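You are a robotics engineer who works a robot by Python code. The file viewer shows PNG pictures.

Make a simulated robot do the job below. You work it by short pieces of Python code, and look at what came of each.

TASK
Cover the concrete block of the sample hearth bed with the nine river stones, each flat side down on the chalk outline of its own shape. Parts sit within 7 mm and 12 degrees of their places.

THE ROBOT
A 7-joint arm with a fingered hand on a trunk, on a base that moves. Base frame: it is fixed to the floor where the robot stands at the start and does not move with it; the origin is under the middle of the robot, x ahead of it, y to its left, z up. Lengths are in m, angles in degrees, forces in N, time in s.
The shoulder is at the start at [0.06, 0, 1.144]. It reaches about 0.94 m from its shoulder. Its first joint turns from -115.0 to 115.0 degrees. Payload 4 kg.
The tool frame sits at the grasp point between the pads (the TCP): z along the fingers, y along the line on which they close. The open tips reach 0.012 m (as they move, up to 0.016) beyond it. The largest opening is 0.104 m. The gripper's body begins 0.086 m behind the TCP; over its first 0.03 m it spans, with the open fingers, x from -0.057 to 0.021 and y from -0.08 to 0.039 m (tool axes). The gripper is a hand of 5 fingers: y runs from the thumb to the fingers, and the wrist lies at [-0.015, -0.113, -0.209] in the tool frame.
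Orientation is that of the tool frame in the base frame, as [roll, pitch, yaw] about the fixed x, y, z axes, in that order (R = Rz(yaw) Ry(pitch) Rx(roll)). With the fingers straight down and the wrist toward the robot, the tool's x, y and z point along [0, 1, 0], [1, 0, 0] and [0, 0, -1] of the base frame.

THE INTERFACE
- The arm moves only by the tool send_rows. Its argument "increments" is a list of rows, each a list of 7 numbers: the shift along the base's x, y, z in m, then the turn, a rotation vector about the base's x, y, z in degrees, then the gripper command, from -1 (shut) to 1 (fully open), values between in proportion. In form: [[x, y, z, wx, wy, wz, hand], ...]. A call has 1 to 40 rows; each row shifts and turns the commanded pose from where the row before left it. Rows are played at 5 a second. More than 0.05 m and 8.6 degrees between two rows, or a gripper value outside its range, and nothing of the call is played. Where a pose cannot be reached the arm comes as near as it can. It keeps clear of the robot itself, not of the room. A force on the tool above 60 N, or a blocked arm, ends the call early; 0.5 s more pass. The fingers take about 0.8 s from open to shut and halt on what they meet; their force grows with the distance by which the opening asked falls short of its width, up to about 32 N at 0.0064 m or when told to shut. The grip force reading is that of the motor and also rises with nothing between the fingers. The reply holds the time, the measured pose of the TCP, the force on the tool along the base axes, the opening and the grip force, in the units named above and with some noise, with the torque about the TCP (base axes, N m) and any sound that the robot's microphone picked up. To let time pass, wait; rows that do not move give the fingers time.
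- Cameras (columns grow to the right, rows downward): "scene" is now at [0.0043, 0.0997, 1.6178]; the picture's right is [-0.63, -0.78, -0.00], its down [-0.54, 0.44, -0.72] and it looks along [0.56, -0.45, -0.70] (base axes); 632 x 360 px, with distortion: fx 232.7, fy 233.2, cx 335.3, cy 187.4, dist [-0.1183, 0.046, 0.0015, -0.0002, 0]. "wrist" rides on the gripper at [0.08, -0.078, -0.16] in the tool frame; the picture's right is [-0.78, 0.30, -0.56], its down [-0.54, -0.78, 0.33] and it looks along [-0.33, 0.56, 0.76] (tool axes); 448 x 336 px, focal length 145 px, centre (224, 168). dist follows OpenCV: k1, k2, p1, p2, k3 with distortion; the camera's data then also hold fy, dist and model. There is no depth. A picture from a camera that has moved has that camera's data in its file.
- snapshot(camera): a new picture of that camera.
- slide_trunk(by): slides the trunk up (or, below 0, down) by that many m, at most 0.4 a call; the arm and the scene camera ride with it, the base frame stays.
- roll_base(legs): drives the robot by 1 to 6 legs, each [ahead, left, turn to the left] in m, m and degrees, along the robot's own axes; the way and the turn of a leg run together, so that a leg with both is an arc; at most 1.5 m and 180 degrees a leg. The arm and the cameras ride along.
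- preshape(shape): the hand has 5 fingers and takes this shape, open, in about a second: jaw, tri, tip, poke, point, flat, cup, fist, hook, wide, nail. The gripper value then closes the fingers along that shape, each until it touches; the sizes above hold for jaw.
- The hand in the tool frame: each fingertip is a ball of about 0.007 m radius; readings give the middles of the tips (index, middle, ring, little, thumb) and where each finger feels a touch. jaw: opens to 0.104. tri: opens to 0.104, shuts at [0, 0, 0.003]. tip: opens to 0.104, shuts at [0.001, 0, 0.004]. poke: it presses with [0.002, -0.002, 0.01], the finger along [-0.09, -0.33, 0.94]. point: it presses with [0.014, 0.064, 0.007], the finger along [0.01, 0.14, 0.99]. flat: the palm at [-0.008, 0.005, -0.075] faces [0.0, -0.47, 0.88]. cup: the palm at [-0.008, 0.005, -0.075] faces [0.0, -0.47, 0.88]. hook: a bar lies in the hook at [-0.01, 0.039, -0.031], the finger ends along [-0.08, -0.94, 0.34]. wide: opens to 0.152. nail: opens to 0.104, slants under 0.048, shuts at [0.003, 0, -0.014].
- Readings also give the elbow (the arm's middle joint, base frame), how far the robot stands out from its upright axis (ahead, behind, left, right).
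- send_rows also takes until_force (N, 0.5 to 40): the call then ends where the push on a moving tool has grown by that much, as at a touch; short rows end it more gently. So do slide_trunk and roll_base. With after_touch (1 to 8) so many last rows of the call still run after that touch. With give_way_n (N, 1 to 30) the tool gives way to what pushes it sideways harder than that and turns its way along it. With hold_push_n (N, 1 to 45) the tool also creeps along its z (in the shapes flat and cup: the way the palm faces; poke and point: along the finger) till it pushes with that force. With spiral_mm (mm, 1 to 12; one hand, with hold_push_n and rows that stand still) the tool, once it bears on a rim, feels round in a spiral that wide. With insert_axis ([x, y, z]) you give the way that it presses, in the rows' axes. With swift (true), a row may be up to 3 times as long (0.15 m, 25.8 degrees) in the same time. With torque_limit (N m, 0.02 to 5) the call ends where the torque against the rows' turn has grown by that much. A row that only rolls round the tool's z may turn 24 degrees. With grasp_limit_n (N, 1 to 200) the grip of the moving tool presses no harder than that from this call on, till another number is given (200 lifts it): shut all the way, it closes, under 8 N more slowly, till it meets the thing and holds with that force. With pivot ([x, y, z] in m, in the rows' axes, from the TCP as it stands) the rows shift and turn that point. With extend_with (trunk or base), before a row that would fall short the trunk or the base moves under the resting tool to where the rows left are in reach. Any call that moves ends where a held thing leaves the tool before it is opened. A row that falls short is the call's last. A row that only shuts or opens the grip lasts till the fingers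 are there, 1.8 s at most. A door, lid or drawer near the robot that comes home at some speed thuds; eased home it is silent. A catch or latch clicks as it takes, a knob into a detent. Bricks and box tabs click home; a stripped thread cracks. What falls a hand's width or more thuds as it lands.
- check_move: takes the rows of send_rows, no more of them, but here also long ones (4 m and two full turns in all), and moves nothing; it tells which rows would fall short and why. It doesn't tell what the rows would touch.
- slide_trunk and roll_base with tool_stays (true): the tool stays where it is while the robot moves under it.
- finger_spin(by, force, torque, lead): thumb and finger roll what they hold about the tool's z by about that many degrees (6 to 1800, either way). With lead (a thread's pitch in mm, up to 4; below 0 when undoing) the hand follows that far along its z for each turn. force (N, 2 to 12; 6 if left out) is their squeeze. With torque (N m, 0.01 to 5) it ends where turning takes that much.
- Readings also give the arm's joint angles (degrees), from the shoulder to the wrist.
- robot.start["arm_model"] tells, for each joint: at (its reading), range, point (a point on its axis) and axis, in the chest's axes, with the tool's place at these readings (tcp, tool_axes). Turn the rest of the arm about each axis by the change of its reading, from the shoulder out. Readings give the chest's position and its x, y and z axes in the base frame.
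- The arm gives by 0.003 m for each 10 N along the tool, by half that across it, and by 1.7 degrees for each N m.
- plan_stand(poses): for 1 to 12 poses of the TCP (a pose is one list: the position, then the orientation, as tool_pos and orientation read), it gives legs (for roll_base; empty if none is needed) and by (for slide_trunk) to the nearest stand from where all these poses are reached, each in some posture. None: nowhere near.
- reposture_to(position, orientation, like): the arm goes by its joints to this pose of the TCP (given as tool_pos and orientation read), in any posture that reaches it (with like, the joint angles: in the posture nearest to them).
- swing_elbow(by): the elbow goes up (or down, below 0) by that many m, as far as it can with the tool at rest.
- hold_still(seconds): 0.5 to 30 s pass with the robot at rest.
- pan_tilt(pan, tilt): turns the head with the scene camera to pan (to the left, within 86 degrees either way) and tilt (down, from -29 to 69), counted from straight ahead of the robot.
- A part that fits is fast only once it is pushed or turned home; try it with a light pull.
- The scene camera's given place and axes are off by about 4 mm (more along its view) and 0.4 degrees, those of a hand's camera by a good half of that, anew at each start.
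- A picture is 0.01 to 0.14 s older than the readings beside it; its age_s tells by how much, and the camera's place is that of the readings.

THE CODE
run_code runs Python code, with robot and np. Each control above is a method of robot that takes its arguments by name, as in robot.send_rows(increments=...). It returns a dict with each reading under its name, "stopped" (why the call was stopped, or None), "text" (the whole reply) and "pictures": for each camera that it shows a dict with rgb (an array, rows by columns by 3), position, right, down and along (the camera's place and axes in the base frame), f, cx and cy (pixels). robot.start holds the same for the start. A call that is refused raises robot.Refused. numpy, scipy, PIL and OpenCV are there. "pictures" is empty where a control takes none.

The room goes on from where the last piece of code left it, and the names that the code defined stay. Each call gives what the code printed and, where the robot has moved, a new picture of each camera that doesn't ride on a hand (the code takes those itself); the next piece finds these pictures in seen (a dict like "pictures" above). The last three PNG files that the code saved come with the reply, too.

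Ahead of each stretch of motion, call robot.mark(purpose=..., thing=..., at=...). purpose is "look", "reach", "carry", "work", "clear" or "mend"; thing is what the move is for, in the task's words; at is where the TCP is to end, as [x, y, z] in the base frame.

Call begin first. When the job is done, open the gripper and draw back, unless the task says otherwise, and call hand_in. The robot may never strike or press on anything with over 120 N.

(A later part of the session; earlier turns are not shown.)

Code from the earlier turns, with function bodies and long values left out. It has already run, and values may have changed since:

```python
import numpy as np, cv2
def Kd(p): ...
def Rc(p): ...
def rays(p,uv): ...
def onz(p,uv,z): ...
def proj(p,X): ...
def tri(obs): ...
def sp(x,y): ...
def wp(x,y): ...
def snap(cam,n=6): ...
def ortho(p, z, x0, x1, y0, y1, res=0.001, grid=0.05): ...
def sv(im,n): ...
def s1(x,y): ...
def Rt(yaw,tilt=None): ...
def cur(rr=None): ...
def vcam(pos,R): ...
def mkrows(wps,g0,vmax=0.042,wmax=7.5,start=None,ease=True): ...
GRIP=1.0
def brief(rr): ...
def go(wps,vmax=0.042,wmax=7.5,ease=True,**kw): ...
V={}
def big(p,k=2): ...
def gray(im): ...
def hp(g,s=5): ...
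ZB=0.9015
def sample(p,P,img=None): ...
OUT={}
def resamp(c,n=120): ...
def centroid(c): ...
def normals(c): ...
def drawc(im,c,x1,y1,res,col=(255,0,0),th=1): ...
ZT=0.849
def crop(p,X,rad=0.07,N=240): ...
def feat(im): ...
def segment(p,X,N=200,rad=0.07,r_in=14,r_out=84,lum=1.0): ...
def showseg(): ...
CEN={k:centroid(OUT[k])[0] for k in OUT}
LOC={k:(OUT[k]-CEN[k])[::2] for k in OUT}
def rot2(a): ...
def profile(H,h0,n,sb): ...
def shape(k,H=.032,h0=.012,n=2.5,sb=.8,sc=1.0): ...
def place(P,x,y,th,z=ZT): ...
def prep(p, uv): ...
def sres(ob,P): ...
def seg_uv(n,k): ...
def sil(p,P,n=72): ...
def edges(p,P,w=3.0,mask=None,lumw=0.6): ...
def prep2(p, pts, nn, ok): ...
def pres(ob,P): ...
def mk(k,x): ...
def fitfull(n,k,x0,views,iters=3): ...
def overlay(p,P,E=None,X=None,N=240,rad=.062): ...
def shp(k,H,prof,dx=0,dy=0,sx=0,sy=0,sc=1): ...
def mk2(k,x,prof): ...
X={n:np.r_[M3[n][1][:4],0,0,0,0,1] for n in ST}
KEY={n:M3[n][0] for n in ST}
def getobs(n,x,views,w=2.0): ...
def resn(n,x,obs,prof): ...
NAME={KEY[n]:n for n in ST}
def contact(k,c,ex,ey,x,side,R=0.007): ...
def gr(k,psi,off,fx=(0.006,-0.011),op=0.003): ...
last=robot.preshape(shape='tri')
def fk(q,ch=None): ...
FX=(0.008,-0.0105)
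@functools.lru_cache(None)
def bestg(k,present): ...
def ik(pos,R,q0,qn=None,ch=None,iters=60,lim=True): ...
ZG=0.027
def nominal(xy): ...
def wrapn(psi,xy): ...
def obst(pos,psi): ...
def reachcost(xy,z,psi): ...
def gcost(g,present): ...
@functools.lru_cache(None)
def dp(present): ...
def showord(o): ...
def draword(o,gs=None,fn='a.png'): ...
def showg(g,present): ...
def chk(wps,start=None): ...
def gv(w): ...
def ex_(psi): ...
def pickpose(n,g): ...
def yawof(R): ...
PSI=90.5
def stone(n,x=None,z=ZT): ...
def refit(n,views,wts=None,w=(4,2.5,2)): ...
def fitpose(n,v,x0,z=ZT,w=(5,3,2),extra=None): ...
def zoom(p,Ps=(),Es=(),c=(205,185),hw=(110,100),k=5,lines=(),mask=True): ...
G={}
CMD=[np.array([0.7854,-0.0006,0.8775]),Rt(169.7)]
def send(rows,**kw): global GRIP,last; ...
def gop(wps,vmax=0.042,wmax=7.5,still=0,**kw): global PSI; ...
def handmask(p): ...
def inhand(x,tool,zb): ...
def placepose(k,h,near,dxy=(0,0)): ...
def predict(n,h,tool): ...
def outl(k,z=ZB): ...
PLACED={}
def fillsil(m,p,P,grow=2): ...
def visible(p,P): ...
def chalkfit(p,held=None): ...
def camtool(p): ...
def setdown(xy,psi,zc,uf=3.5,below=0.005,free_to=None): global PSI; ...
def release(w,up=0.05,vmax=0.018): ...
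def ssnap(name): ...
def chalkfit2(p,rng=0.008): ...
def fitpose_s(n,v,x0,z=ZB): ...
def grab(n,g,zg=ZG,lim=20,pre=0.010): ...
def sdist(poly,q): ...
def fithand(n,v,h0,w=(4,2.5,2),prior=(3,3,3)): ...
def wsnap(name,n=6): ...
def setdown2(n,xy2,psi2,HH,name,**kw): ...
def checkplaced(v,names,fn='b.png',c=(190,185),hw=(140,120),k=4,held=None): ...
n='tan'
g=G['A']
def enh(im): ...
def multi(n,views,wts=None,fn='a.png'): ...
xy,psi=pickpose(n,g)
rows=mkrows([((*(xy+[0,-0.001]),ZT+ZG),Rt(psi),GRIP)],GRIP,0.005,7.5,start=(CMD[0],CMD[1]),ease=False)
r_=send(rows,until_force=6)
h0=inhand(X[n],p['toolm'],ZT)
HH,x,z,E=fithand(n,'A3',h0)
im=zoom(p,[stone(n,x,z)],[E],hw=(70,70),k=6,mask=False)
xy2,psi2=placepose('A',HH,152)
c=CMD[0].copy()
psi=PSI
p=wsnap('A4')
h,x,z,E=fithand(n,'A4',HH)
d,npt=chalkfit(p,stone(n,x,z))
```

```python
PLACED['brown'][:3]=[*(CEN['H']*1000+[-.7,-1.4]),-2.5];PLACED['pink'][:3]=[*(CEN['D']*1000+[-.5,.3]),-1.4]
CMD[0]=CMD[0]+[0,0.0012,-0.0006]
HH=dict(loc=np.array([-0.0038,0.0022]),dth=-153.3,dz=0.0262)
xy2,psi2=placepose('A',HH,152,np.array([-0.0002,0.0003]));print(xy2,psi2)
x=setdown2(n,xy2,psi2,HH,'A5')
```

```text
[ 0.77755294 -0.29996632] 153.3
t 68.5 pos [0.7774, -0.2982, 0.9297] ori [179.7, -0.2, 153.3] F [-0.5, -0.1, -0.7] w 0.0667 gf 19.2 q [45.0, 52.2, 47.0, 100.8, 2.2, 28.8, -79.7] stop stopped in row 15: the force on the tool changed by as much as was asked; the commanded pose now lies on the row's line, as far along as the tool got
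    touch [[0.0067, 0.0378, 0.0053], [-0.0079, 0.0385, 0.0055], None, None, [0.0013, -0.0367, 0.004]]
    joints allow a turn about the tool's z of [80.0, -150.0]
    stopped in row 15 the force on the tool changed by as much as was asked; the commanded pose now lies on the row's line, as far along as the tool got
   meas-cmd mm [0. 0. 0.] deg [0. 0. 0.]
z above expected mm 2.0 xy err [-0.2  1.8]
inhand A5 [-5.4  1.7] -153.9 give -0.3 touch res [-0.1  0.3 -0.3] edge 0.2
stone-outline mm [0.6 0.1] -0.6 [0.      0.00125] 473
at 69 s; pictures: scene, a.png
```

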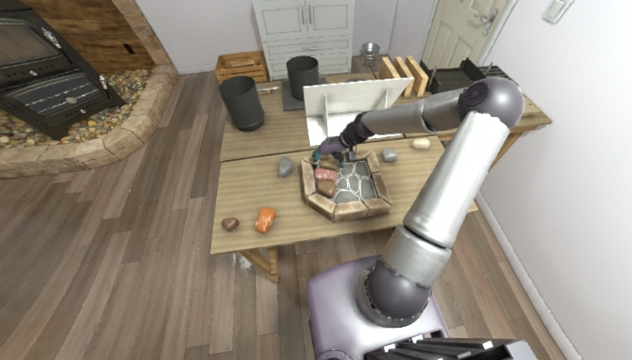

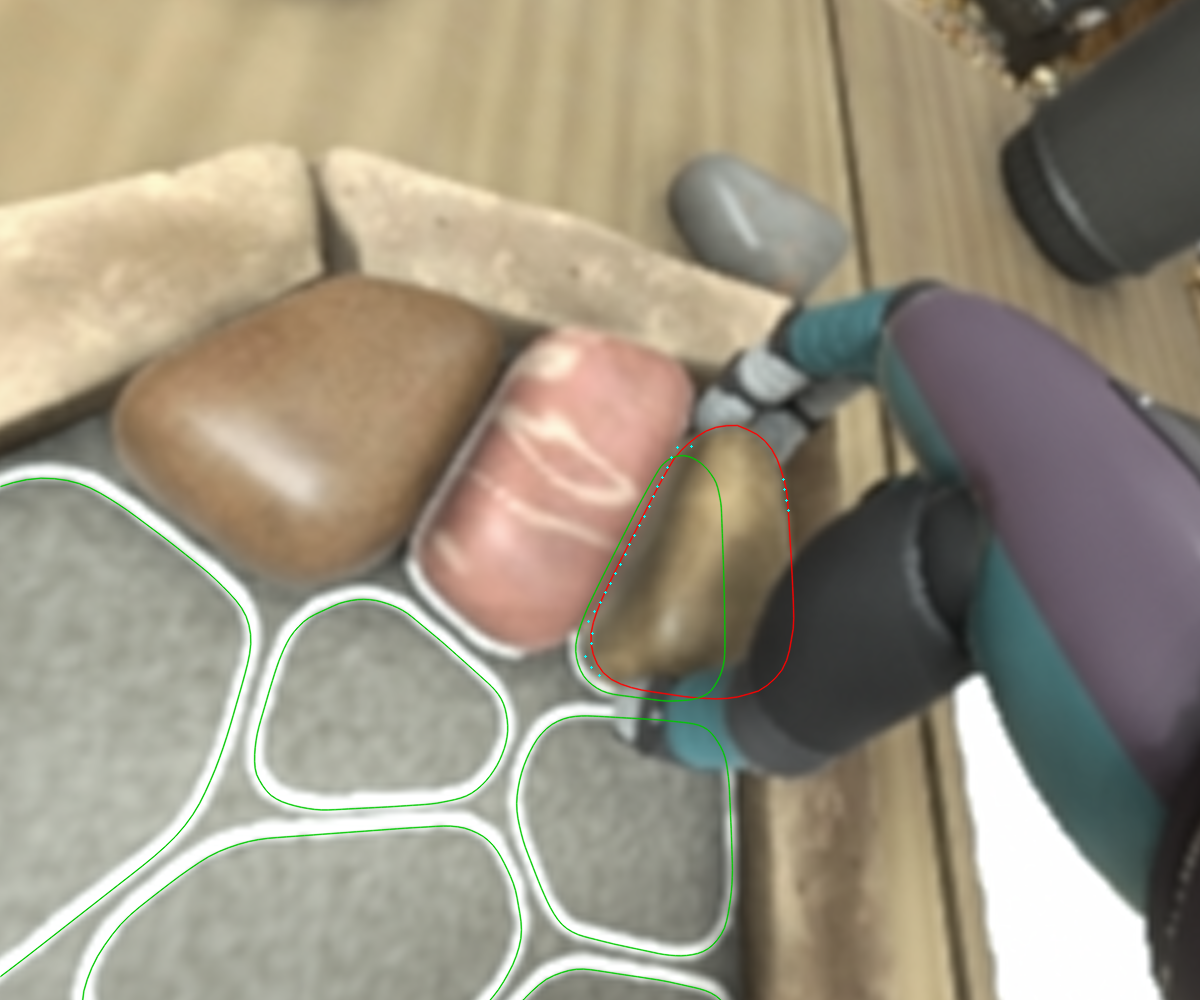

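```python
PLACED['tan']=np.r_[CEN['A']*1000,0,X['tan'][3:]]
release(0.079,0.045)
p=wsnap('A6');checkplaced('A6',['tan','pink','brown'],c=(170,170))
for psi_ in(164,168,172):
    for off in(-.004,-.002,0,.002): showg(gr('F',psi_,off,FX),'HDA')
G['F']=gr('F',168,-0.001,FX)
n='cream';g=G['F'];xy,psi=pickpose(n,g);print(xy,psi)
robot.mark(purpose='reach',thing='cream river stone',at=[*map(float,xy),ZT+ZG])
gop([((0.81,-0.56,0.978),psi+30,gv(0.07)),((0.845,-0.70,0.955),psi+4,gv(0.066)),((*xy,0.925),psi,gv(0.066))],still=1,check=True)
p=wsnap('F1')
x,E,e=fitpose(n,'F1',X[n]);print(X[n][:3],x[:3],e)
x2=X[n].copy();x2[2]-=180;x2,E2,e=fitpose(n,'F1',x2);print('flipped',x2[:3],e)
sv(np.hstack([zoom(p,[stone(n,x)],[E],hw=(60,60),k=7,mask=False),zoom(p,[stone(n,x2)],[E2],hw=(60,60),k=7,mask=False)]),'a.png')
```

```text
t 70.7 pos [0.7766, -0.2984, 0.9736] ori [179.9, -0.2, 153.3] F [-0.2, -0.2, 0.3] w 0.0789 gf 0.1 q [46.5, 46.4, 49.4, 100.7, 3.9, 33.6, -77.3] stop None
    joints allow a turn about the tool's z of [260.0, -150.0]
   meas-cmd mm [-1.   1.6 -1.1] deg [ 0.18  0.13 -0.  ]
A6 tan off mm [-1.1 -1.3] deg 1.7 res 0.26 pts 34 chalk [0.00125 0.0005 ] 498
A6 pink off mm [-0.9  0.1] deg -0.8 res 0.28 pts 59 chalk [0.00125 0.0005 ] 498
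A6 brown off mm [-1.3 -1.4] deg -3.7 res 0.3 pts 72 chalk [0.00125 0.0005 ] 498
F cream psi 164 off -4 w 36 fr 5 aT -0 aF [12.  3.] dv -3.1 clear 21.7
F cream psi 164 off -2 w 36 fr 7 aT 0 aF [13.  4.] dv -3.3 clear 22.0
F cream psi 164 off 0 w 35 fr 6 aT 1 aF [ 9. 10.] dv -3.4 clear 22.5
F cream psi 164 off 2 w 35 fr 7 aT 2 aF [10. 11.] dv -3.4 clear 23.1
F cream psi 168 off -4 w 36 fr 5 aT 5 aF [7. 5.] dv -2.0 clear 22.0
F cream psi 168 off -2 w 36 fr 6 aT 6 aF [8. 6.] dv -2.1 clear 22.5
F cream psi 168 off 0 w 36 fr 7 aT 7 aF [9. 6.] dv -2.1 clear 23.1
F cream psi 168 off 2 w 35 fr 5 aT 2 aF [5. 7.] dv -2.1 clear 23.7
F cream psi 172 off -4 w 37 fr 7 aT 10 aF [2. 0.] dv -0.8 clear 22.5
F cream psi 172 off -2 w 37 fr 8 aT 11 aF [3. 1.] dv -0.8 clear 23.1
F cream psi 172 off 0 w 36 fr 7 aT 7 aF [4. 2.] dv -0.8 clear 23.7
F cream psi 172 off 2 w 36 fr 8 aT 8 aF [5. 3.] dv -0.8 clear 24.5
[ 0.85384036 -0.73292778] 73.91120571045815
t 74.1 pos [0.8526, -0.7348, 0.9244] ori [-179.8, 0.0, 74.0] F [-0.1, 0.0, -0.5] w 0.0686 gf 0.3 q [49.5, 59.1, 14.5, 66.0, 12.3, 23.2, -39.6] stop None
    joints allow a turn about the tool's z of [120.0, -60.0]
   meas-cmd mm [-1.2 -1.9 -0.6] deg [0.06 0.19 0.09]
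[ 854.39669011 -731.00671121  265.91120571] [ 855.05125188 -728.38045971  274.24477226] 0.7380556132060984
flipped [ 855.8441442  -726.84885978  100.18085711] 0.6771180500472207
at 74 s; pictures: scene, b.png, a.png
```

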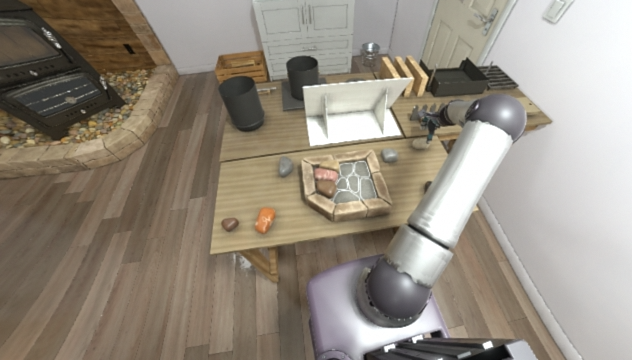

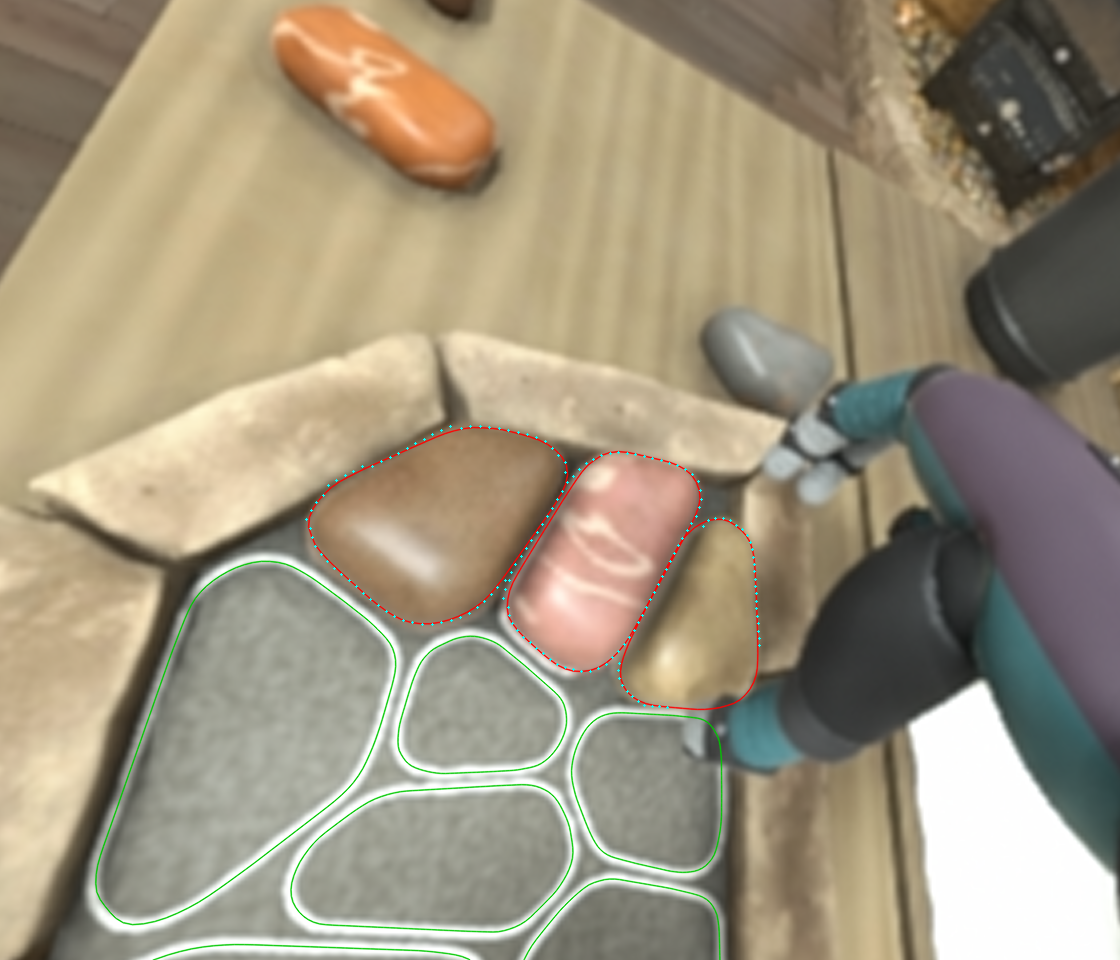

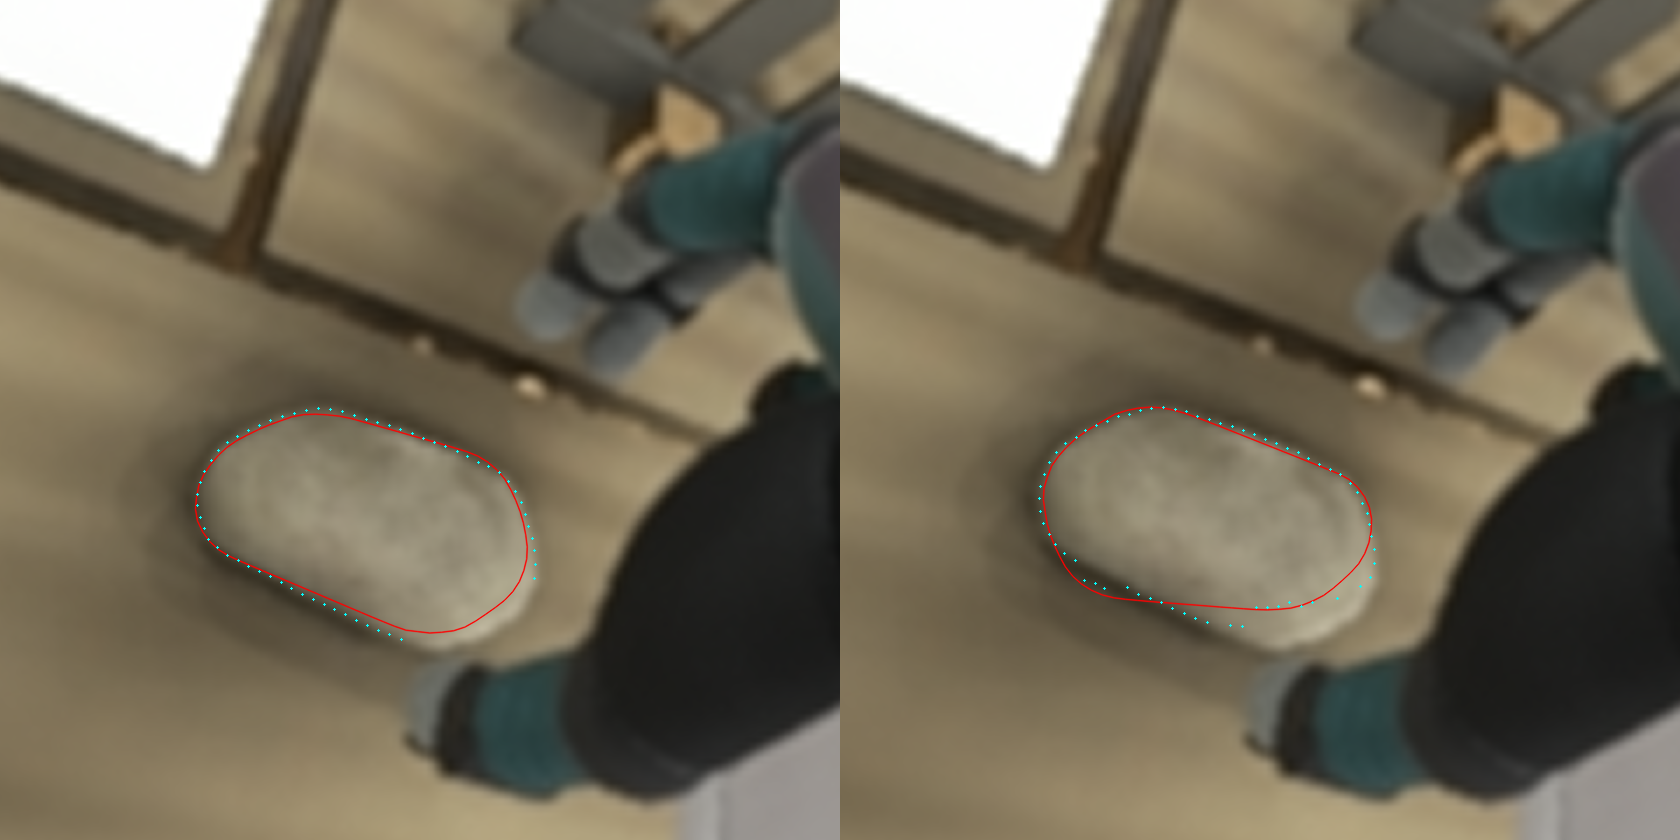

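```python
PLACED['tan'][:3]=[*(CEN['A']*1000+[-.4,-.6]),0.8]
def mk2(k,x,prof):
    pr=prof.copy()
    if len(x)>9: pr[5:]=np.minimum(pr[5:],1)**np.exp(x[9]);pr[:3]=pr[:3]**np.exp(x[10])
    return place(shp(k,x[3]/1000,pr,x[4]/1000,x[5]/1000,x[6],x[7],x[8]),x[0]/1000,x[1]/1000,x[2])
def resn(n,x,obs,prof):
    P=mk2(KEY[n],x,prof)
    return np.r_[np.concatenate([pres(ob,P) for ob in obs]),x[4]/1.5,x[5]/1.5,x[6]/.03,x[7]/.03,(x[8]-1.01)/.004,(x[3]-42)/4,x[9]/.3,x[10]/.3]
XS=[1,1,1,1,1,1,.02,.02,.005,.1,.1]
for n_ in X: X[n_]=np.r_[X[n_][:9],0,0]
for n_ in PLACED: PLACED[n_]=np.r_[PLACED[n_][:9],0,0]
n='cream';keep=X[n].copy()
X[n][2]=270;x=multi(n,['a','b','F1','A1','S1','SH'],[1,1,1.5,0.7,1,1]);xa=x
X[n][2]=92;xb=multi(n,['a','b','F1','A1','S1','SH'],[1,1,1.5,0.7,1,1],fn='b.png');X[n]=keep
```

```text
cream [ 854.4  -731.01  270.     40.01   -0.03    1.64    0.01   -0.08    1.02    0.      0.  ] -> [ 852.87 -730.03  268.98   34.62    0.05    2.96    0.     -0.      1.05   -1.06    1.15] 1.29
cream [ 854.4  -731.01   92.     40.01   -0.03    1.64    0.01   -0.08    1.02    0.      0.  ] -> [ 852.12 -727.19   85.6    38.04   -6.14   -7.24   -0.      0.      1.01   -0.04    1.18] 1.69
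at 74 s; pictures: a.png, b.png
```

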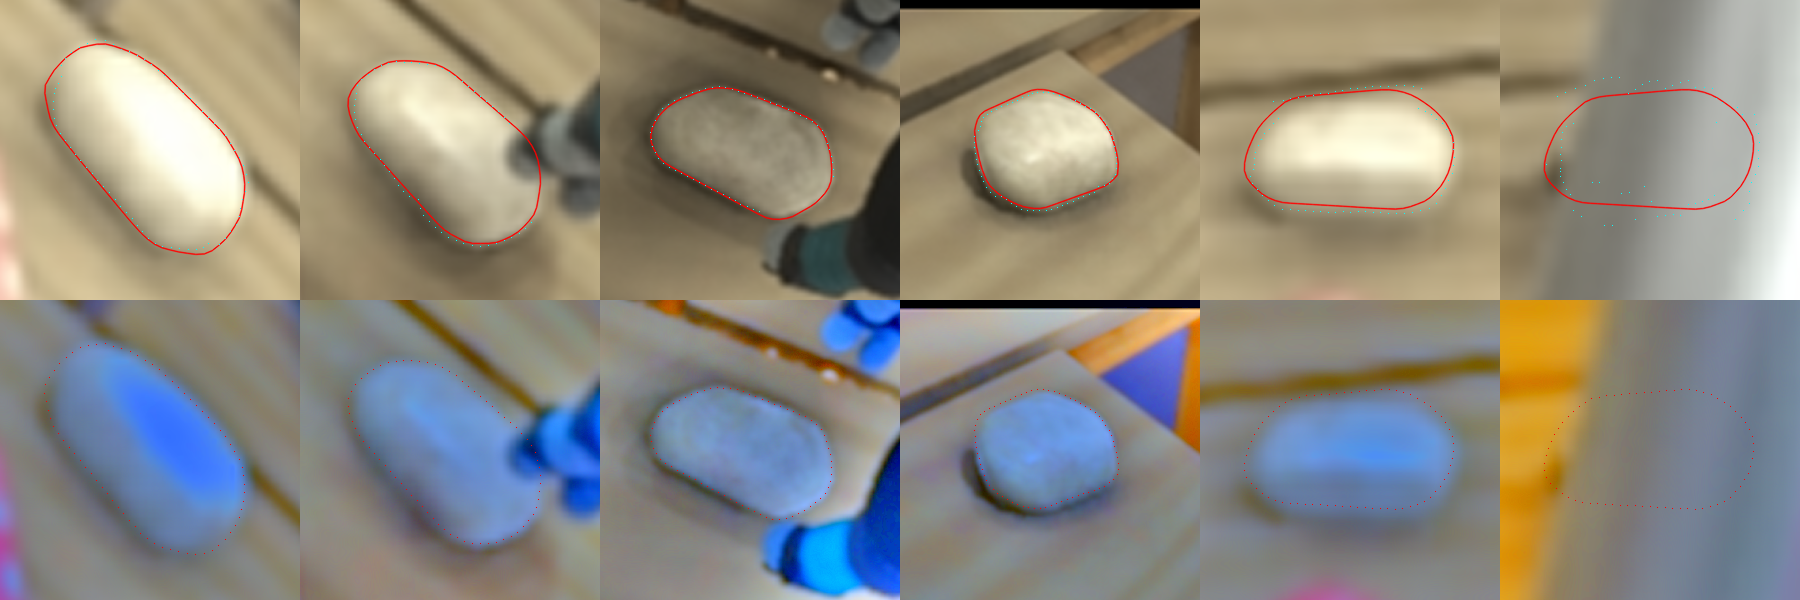

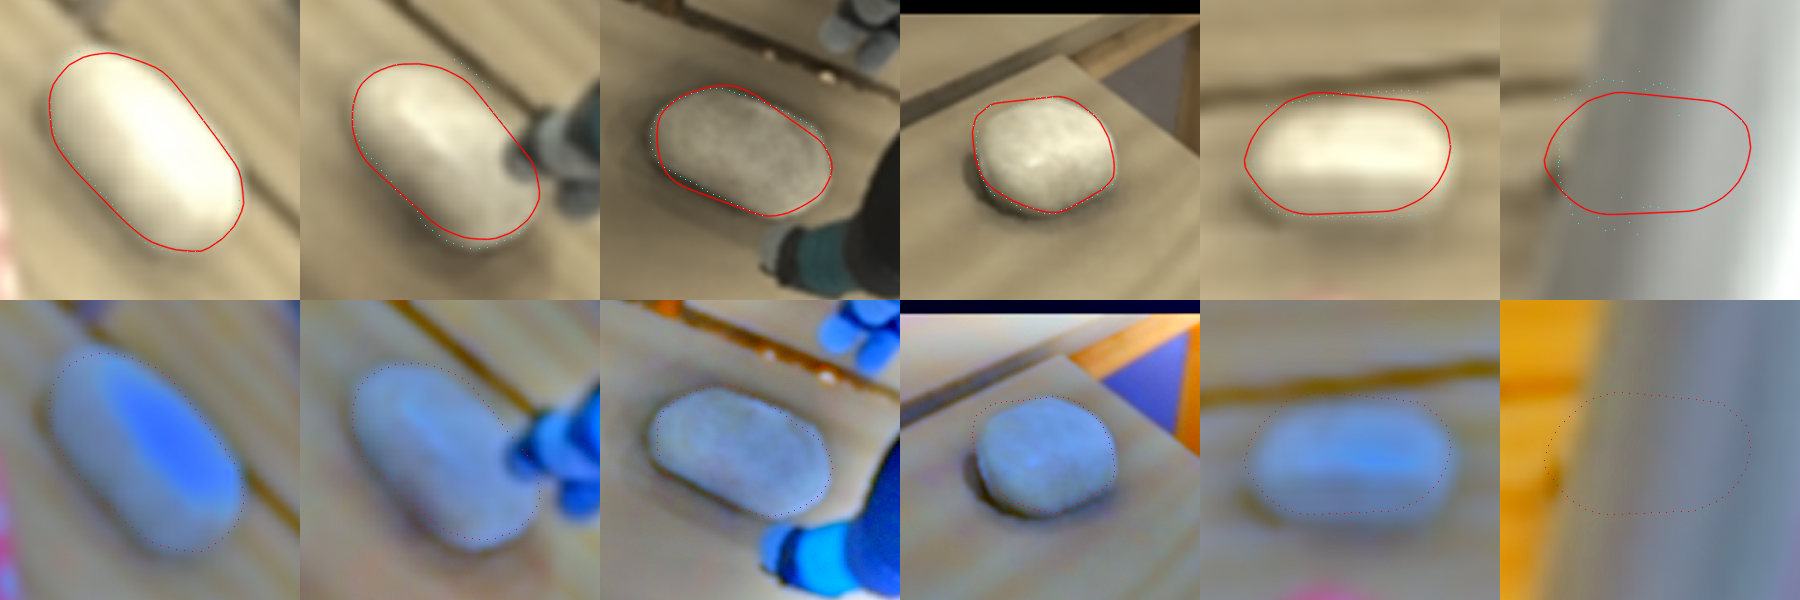

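```python
def tryhyp(n,views,wts,ths,mirror):
    k=KEY[n];L0=LOC[k].copy();keep=X[n].copy();out=[]
    if mirror: LOC[k]=(L0*[1,-1])[::-1]
    for th in ths:
        X[n]=np.r_[keep[:2],th,39,0,0,0,0,1.01,-.4,.4]
        x,E,e=refit(n,views,wts,w=(3.5,2.5,2));obs,_=getobs(n,x,views,2)
        r_=np.concatenate([pres(ob,stone(n,x)) for ob in obs if not ob['scene']]);out.append(x)
        print(n,'mirror' if mirror else 'normal',x.round(2),'rms %.2f mad %.2f'%(np.sqrt(np.mean(r_**2)),np.mean(np.abs(r_))))
    LOC[k]=L0;X[n]=keep;return out
vs=['a','b','F1','A1','S1'];ws=[1,1,1.5,.7,1]
oc=tryhyp('cream',vs,ws,[269,89],False);tryhyp('cream',vs,ws,[250,70],True)
vs=['a','b','c','D1','D3','F1'];
og=tryhyp('grey2',vs,None,[92,280],False);tryhyp('grey2',vs,None,[0,45,90,135,180,225,270,315],True)
vs=['f','H4','H5','A4','A6','H1']
oo=tryhyp('orange',vs,None,[163,343],False);tryhyp('orange',vs,None,[148,328],True)
```

```text
cream normal [ 853.12 -730.01  269.14   34.66   -0.1     2.52    0.02   -0.      1.05   -1.04    1.11] rms 0.95 mad 0.68
cream normal [ 852.03 -726.74   84.75   38.61   -9.88   -7.28    0.05    0.01    1.01    0.03    1.32] rms 1.44 mad 1.12
cream mirror [ 851.92 -729.46  250.28   36.77    2.64    8.25   -0.02   -0.08    1.02   -0.41    1.08] rms 1.00 mad 0.79
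cream mirror [ 852.81 -726.02   64.32   37.63   -8.09   -9.14    0.01    0.02    1.     -0.26    1.21] rms 1.30 mad 1.00
grey2 normal [ 818.16 -564.24   91.37   44.32   -0.69   -4.83   -0.02    0.11    1.03   -0.9     0.88] rms 0.58 mad 0.44
grey2 normal [ 814.98 -563.98  288.59   42.95   13.9    10.61   -0.3     0.1     0.96   -0.22    1.44] rms 1.15 mad 0.88
grey2 mirror [ 813.38 -564.69   23.61   47.28   17.11  -12.06   -0.21    0.23    0.96   -0.47    1.61] rms 1.19 mad 0.89
grey2 mirror [ 811.74 -567.37   43.8    48.6    29.27   -9.88   -0.3    -0.09    0.91    0.19    1.2 ] rms 1.04 mad 0.82
grey2 mirror [ 814.41 -567.35   65.68   43.11   23.73  -10.95   -0.14   -0.23    0.86   -0.03    0.51] rms 1.18 mad 0.88
grey2 mirror [ 821.74 -564.49  164.98   47.76    7.69    5.88    0.25    0.01    1.07   -0.83    0.71] rms 1.11 mad 0.87
grey2 mirror [ 820.69 -563.94  176.56   48.44    0.91    3.69    0.36   -0.08    1.08   -0.83    0.69] rms 0.83 mad 0.63
grey2 mirror [ 817.64 -562.16  185.77   51.3    -1.14   16.55    0.07   -0.33    1.01    0.22    1.33] rms 1.17 mad 0.91
grey2 mirror [ 814.6  -568.45  261.65   39.65  -13.32   15.69   -0.31    0.09    0.93    0.38    1.75] rms 1.42 mad 1.00
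grey2 mirror [ 823.67 -563.94  337.81   37.82  -10.84    0.24    0.2    -0.12    1.01   -2.78   -0.09] rms 1.37 mad 1.03
orange normal [647.25 -38.91 163.93  37.     6.79  -0.93  -0.01  -0.02   1.01   0.04  -0.1 ] rms 0.78 mad 0.62
orange normal [644.58 -37.05 339.04  40.57  -7.58   6.24   0.13  -0.46   0.97  -0.88  -0.9 ] rms 1.25 mad 0.98
orange mirror [646.03 -38.66 148.02  36.36  -1.27  -2.97   0.04  -0.     1.01   0.12   0.09] rms 1.03 mad 0.82
orange mirror [644.83 -37.33 322.18  37.95  -6.74   3.18   0.23  -0.33   1.    -1.18  -0.39] rms 1.26 mad 0.97
at 74 s; pictures: none, as the robot has not moved
```

```python
q=ssnap('SF')
def stretch(im):
    f=im.astype(np.float32);N=im.shape[0];c=f[N//3:2*N//3,N//3:2*N//3];lo,hi=np.percentile(c,1)*0.55,np.percentile(c,99.5)
    return np.clip((f-lo)/(hi-lo)*255,0,255).astype(np.uint8)
a=np.hstack([stretch(crop(V[v],[0.853,-0.73,0.868],.055,360)[0]) for v in ['a','b','F1','A1','S1']])
b=np.hstack([stretch(crop(V[v],[0.818,-0.564,0.868],.055,360)[0]) for v in ['a','b','D3','D4','F1']])
sv(np.vstack([a,b]),'a.png')
```

```text
at 74 s; pictures: a.png
```

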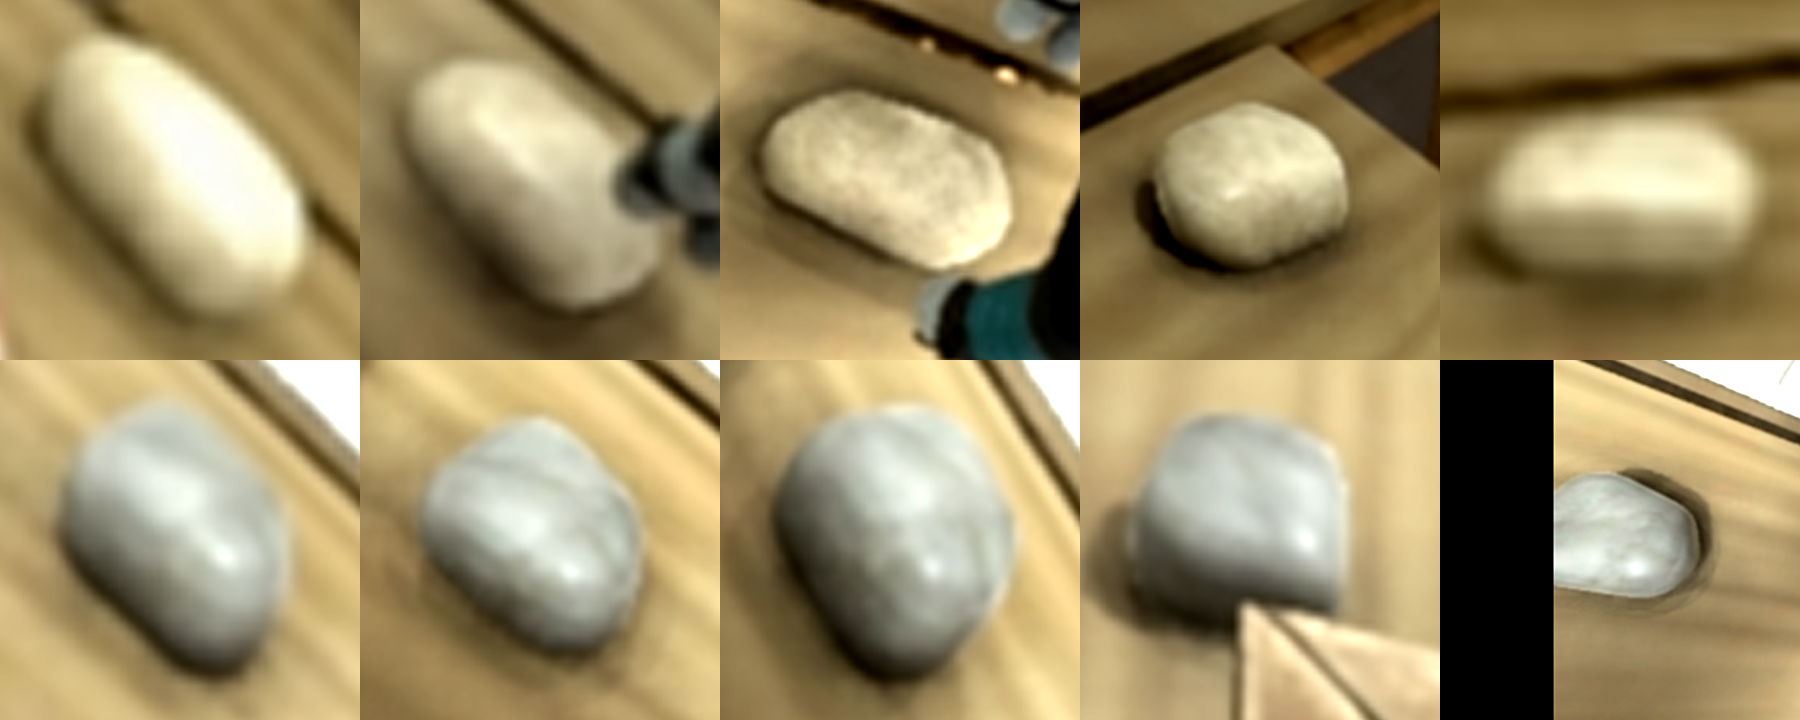

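```python
X['cream']=oc[0].copy();X['grey2']=og[0].copy();X['orange']=oo[0].copy()
n='cream';g=G['F'];grab(n,g,zg=0.024,pre=0.016);HELD=n
p=wsnap('F3');print(last['fingertips'])
h0=inhand(X[n],p['toolm'],ZT);print(h0)
HH,x,z,E=fithand(n,'F3',h0)
sv(zoom(p,[stone(n,x,z)],[E],hw=(70,70),k=6,mask=False),'a.png')
```

```text
t 77.9 pos [0.8534, -0.7308, 0.8736] ori [179.8, 0.0, 76.9] F [-0.1, 0.1, 0.0] w 0.0313 gf 19.9 q [51.7, 65.6, 18.4, 64.6, 11.5, 19.9, -45.3] stop None
    mean force [0.26, 0.17, 0.12]
    touch [[0.0088, 0.0177, 0.0038], [-0.0104, 0.0199, 0.0038], None, None, [0.0003, -0.0183, 0.0023]]
    joints allow a turn about the tool's z of [120.0, -60.0]
   meas-cmd mm [0.7 1.2 0.6] deg [-0.04 -0.19 -0.24]
[[0.0091, 0.0232, 0.0038], [-0.0092, 0.0248, 0.004], [-0.0251, -0.0068, -0.0628], [-0.0365, -0.0075, -0.0677], [0.0, -0.0249, 0.0034]]
{'loc': array([0.00103272, 0.0003095 ]), 'dth': np.float64(192.2183255759997), 'dz': np.float64(0.023841789437105687)}
inhand F3 [1.2 0.7] -164.7 give -1.0 touch res [ 0.9 -0.4 -0.3] edge 0.16
at 78 s; pictures: scene, a.png
```

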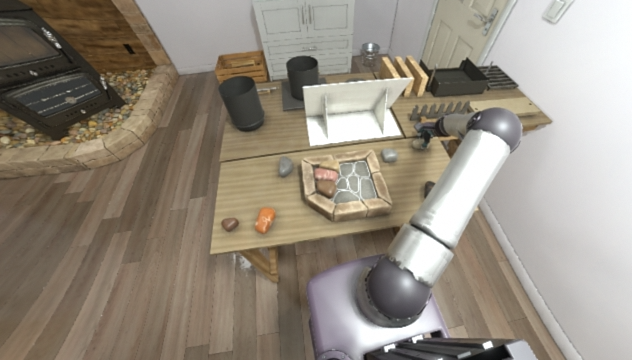

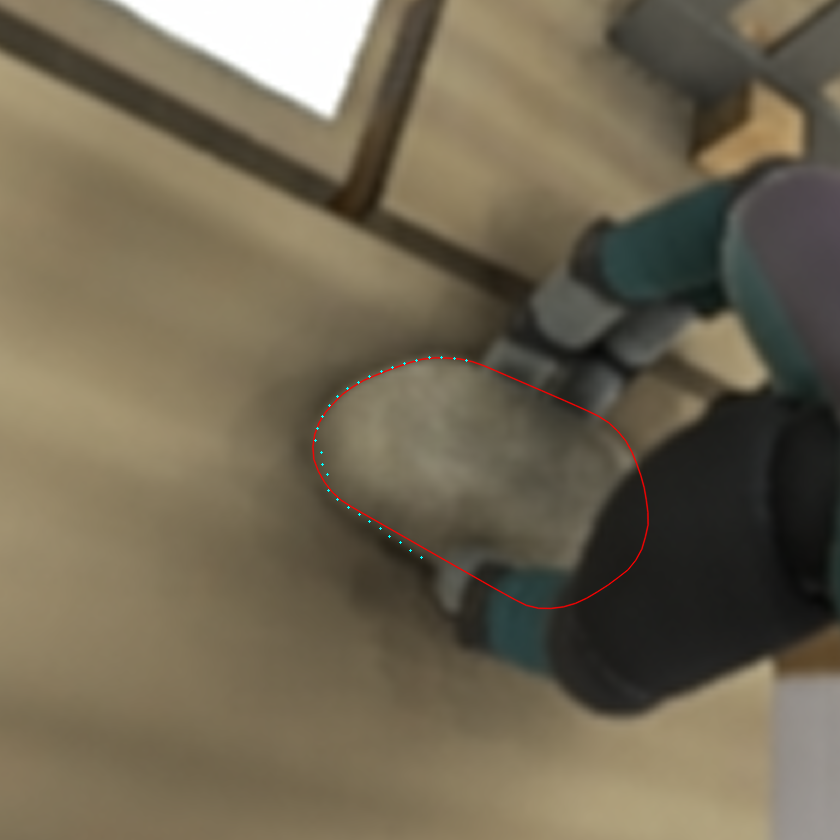

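```python
HH['dth']=-166.8
xy2,psi2=placepose('F',HH,168);print(xy2,psi2)
robot.mark(purpose='carry',thing='cream river stone',at=[*map(float,xy2),ZB+HH['dz']])
c=CMD[0].copy();psi=PSI
gop([((c[0]-.002,c[1],0.90),psi,None),((0.835,-0.70,0.94),psi+6,None),((0.785,-0.60,0.965),psi+30,None),((*xy2,0.958),psi2,None)],vmax=0.036,still=1,check=True)
p=wsnap('F4');h,x,z,E=fithand(n,'F4',HH);d,npt=chalkfit(p,stone(n,x,z));print(d,npt)
sv(zoom(p,[stone(n,x,z)],[E],lines=[outl(k) for k in OUT if NAME[k] not in PLACED],c=(200,180),hw=(110,100),k=5,mask=False),'a.png')
```

```text
[ 0.70187259 -0.37375057] 166.8
t 82.1 pos [0.702, -0.3742, 0.9584] ori [-179.9, 0.2, 167.0] F [-0.1, 0.7, -2.1] w 0.0312 gf 19.9 q [62.8, 48.7, 53.9, 106.0, -0.8, 44.6, -95.6] stop None
    touch [[0.0085, 0.0185, 0.0039], [-0.0094, 0.0195, 0.0033], None, None, [0.0006, -0.0191, 0.0038]]
    joints allow a turn about the tool's z of [360.0, -140.0]
   meas-cmd mm [ 0.1 -0.4  0.4] deg [-0.14 -0.17  0.2 ]
inhand F4 [1.3 1.3] -164.2 give -0.8 touch res [ 2.3 -0.5 -0.3] edge 0.2
[-0.00175  0.001  ] 194
at 82 s; pictures: scene, a.png
```

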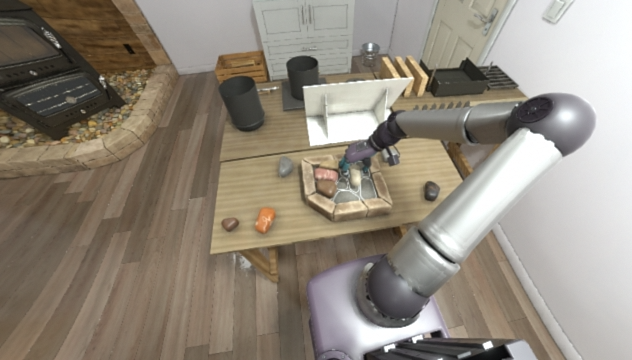

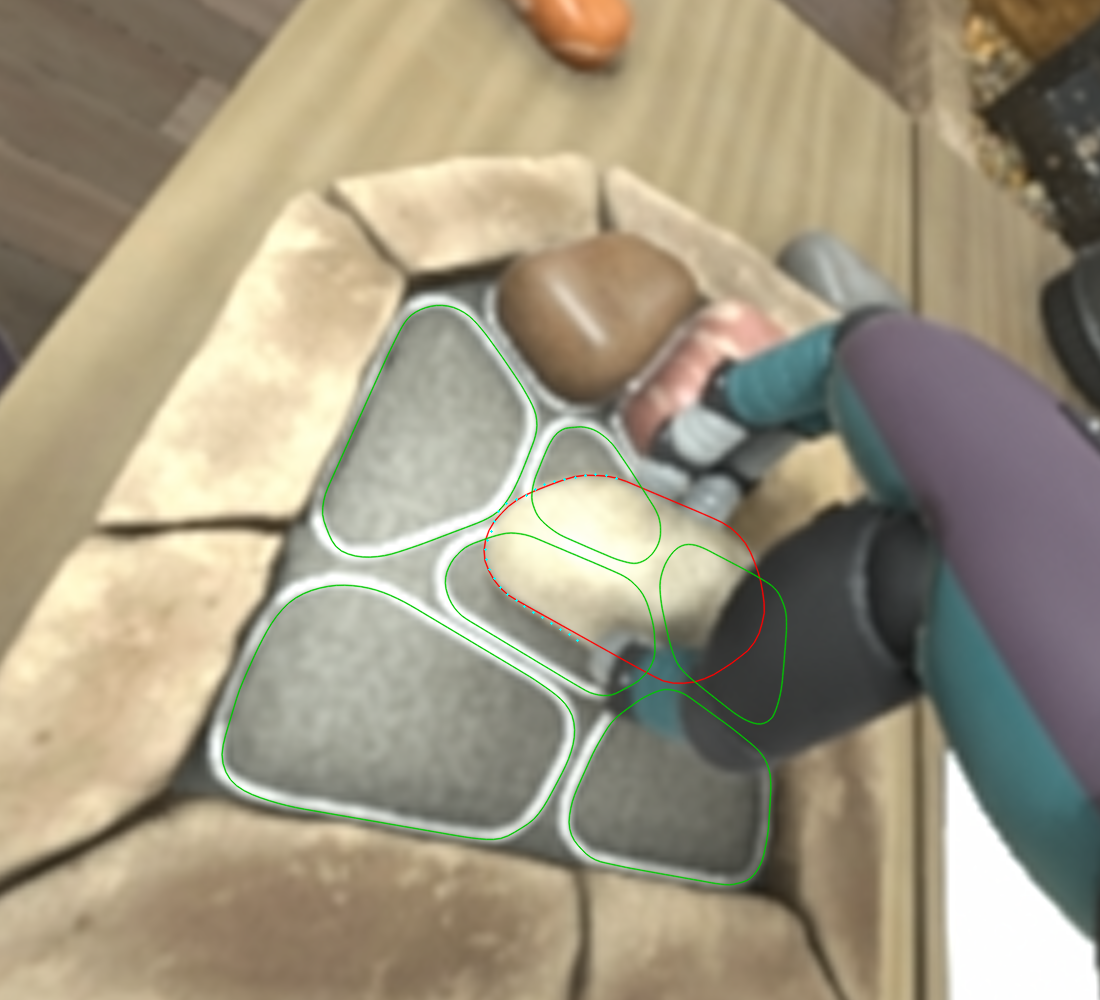

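```python
HH=dict(loc=np.array([0.0012,0.0008]),dth=-166.5,dz=0.024)
xy2,psi2=placepose('F',HH,168,np.array([-0.0008,0.0]));print(xy2,psi2)
x=setdown2(n,xy2,psi2,HH,'F5')
```

```text
[ 0.70109504 -0.3736272 ] 166.5
t 85.1 pos [0.6994, -0.3727, 0.9227] ori [179.8, 0.1, 166.5] F [-0.9, 0.1, -0.8] w 0.0314 gf 19.4 q [61.1, 52.8, 51.1, 106.4, -2.7, 40.4, -96.5] stop stopped in row 12: the force on the tool changed by as much as was asked; the commanded pose now lies on the row's line, as far along as the tool got
    touch [[0.008, 0.0175, 0.0038], [-0.0085, 0.0201, 0.0043], None, None, [0.0, -0.0191, 0.0025]]
    joints allow a turn about the tool's z of [360.0, -150.0]
    stopped in row 12 the force on the tool changed by as much as was asked; the commanded pose now lies on the row's line, as far along as the tool got
   meas-cmd mm [0. 0. 0.] deg [0. 0. 0.]
z above expected mm -2.8 xy err [-1.7  0.9]
inhand F5 [0.6 0.8] -165.1 give -0.5 touch res [ 0.1 -0.1 -0.2] edge 0.15
stone-outline mm [-0.9  0.6] 1.3 [-0.0015  0.    ] 142
at 85 s; pictures: scene, a.png
```

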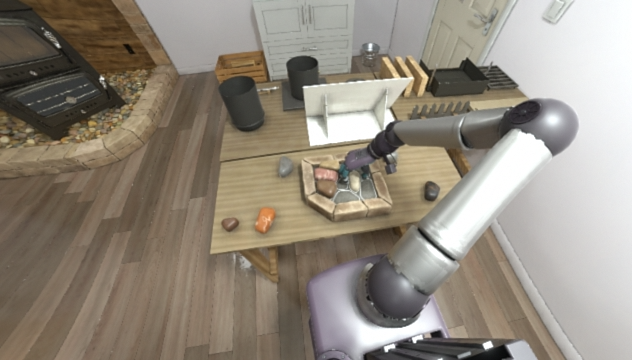

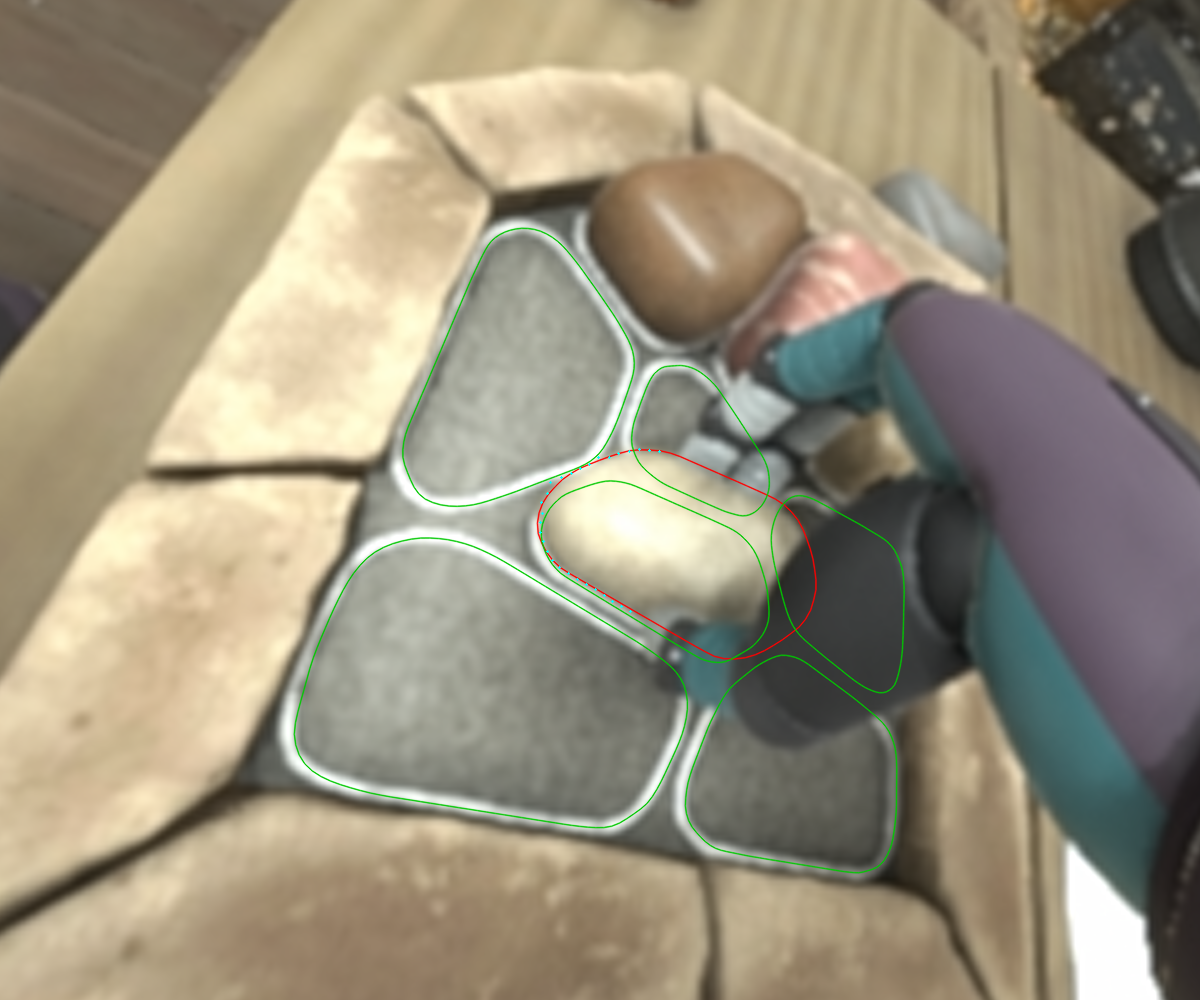

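```python
PLACED['cream']=np.r_[CEN['F']*1000+[-.8,.5],0.5,X['cream'][3:]]
release(0.047,0.052)
p=wsnap('F6');checkplaced('F6',['cream','brown'],c=(190,180),hw=(110,100),k=5)
for psi_ in(76,80,84,88):
    for off in(-.004,-.002,0): showg(gr('E',psi_,off,FX),'HDAF')
G['E']=gr('E',82,-0.003,FX)
n='maroon';g=G['E'];xy,psi=pickpose(n,g);print(xy,psi)
robot.mark(purpose='reach',thing='maroon river stone',at=[*map(float,xy),ZT+ZG])
gop([((0.675,-0.12,0.98),psi+50,gv(0.07)),((0.66,0.05,0.955),psi+5,gv(0.075)),((*xy,0.92),psi,gv(0.075))],still=1,check=True)
p=wsnap('E1')
x=multi(n,['f','g','H1','H2','E1','S1'])
```

```text
t 87.2 pos [0.7017, -0.3732, 0.9759] ori [179.9, 0.1, 166.5] F [0.0, -0.1, -0.3] w 0.047 gf 0.1 q [63.9, 46.6, 55.5, 105.9, 0.2, 46.4, -94.6] stop None
    joints allow a turn about the tool's z of [360.0, -140.0]
   meas-cmd mm [0.6 0.4 1.2] deg [ 0.07 -0.12  0.  ]
F6 cream off mm [-1.5 -1.9] deg -2.3 res 0.34 pts 57 chalk [-0.001   0.0005] 186
F6 brown off mm [-1.9 -3.3] deg -2.0 res 0.52 pts 72 chalk [-0.001   0.0005] 186
E maroon psi 76 off -4 w 47 fr 6 aT -6 aF [ 21. -35.] dv 2.5 clear 3.0
E maroon psi 76 off -2 w 49 fr 7 aT -6 aF [ 26. -28.] dv 0.5 clear 5.3
E maroon psi 76 off 0 w 48 fr 11 aT -6 aF [ 32. -22.] dv -1.5 clear 5.8
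E maroon psi 80 off -4 w 48 fr 3 aT -3 aF [ 21. -30.] dv 1.5 clear 5.7
E maroon psi 80 off -2 w 49 fr 6 aT -3 aF [ 27. -27.] dv -0.5 clear 5.3
E maroon psi 80 off 0 w 47 fr 8 aT -3 aF [ 38. -18.] dv -2.5 clear 3.0
E maroon psi 84 off -4 w 49 fr 4 aT 0 aF [ 25. -29.] dv 0.5 clear 4.8
E maroon psi 84 off -2 w 48 fr 3 aT 0 aF [ 32. -23.] dv -1.4 clear 2.5
E maroon psi 84 off 0 w 46 fr 2 aT 4 aF [ 40. -14.] dv -3.6 clear 0.1
E maroon psi 88 off -4 w 48 fr 4 aT -1 aF [ 30. -25.] dv -0.4 clear 2.1
E maroon psi 88 off -2 w 47 fr 3 aT 3 aF [ 37. -19.] dv -2.5 clear -0.2
E maroon psi 88 off 0 w 45 fr 2 aT 8 aF [ 42. -14.] dv -4.8 clear -2.6
[0.65411036 0.08296565] 31.022334972867526
t 92.7 pos [0.6554, 0.0845, 0.9192] ori [-180.0, 0.2, 31.0] F [0.5, 0.4, -0.2] w 0.0759 gf 0.1 q [-49.1, 58.3, 19.7, 70.3, 132.2, -81.9, -38.6] stop None
    joints allow a turn about the tool's z of [230.0, -290.0]
   meas-cmd mm [ 1.3  1.5 -0.8] deg [-0.1   0.17 -0.02]
maroon [656.88  86.13 309.02  39.47  -0.39   0.3   -0.02   0.02   0.99   0.     0.  ] -> [657.3   86.2  309.43  39.46  -0.24  -0.01  -0.01   0.09   0.98  -0.04  -0.62] 0.7
at 93 s; pictures: scene, b.png, a.png
```

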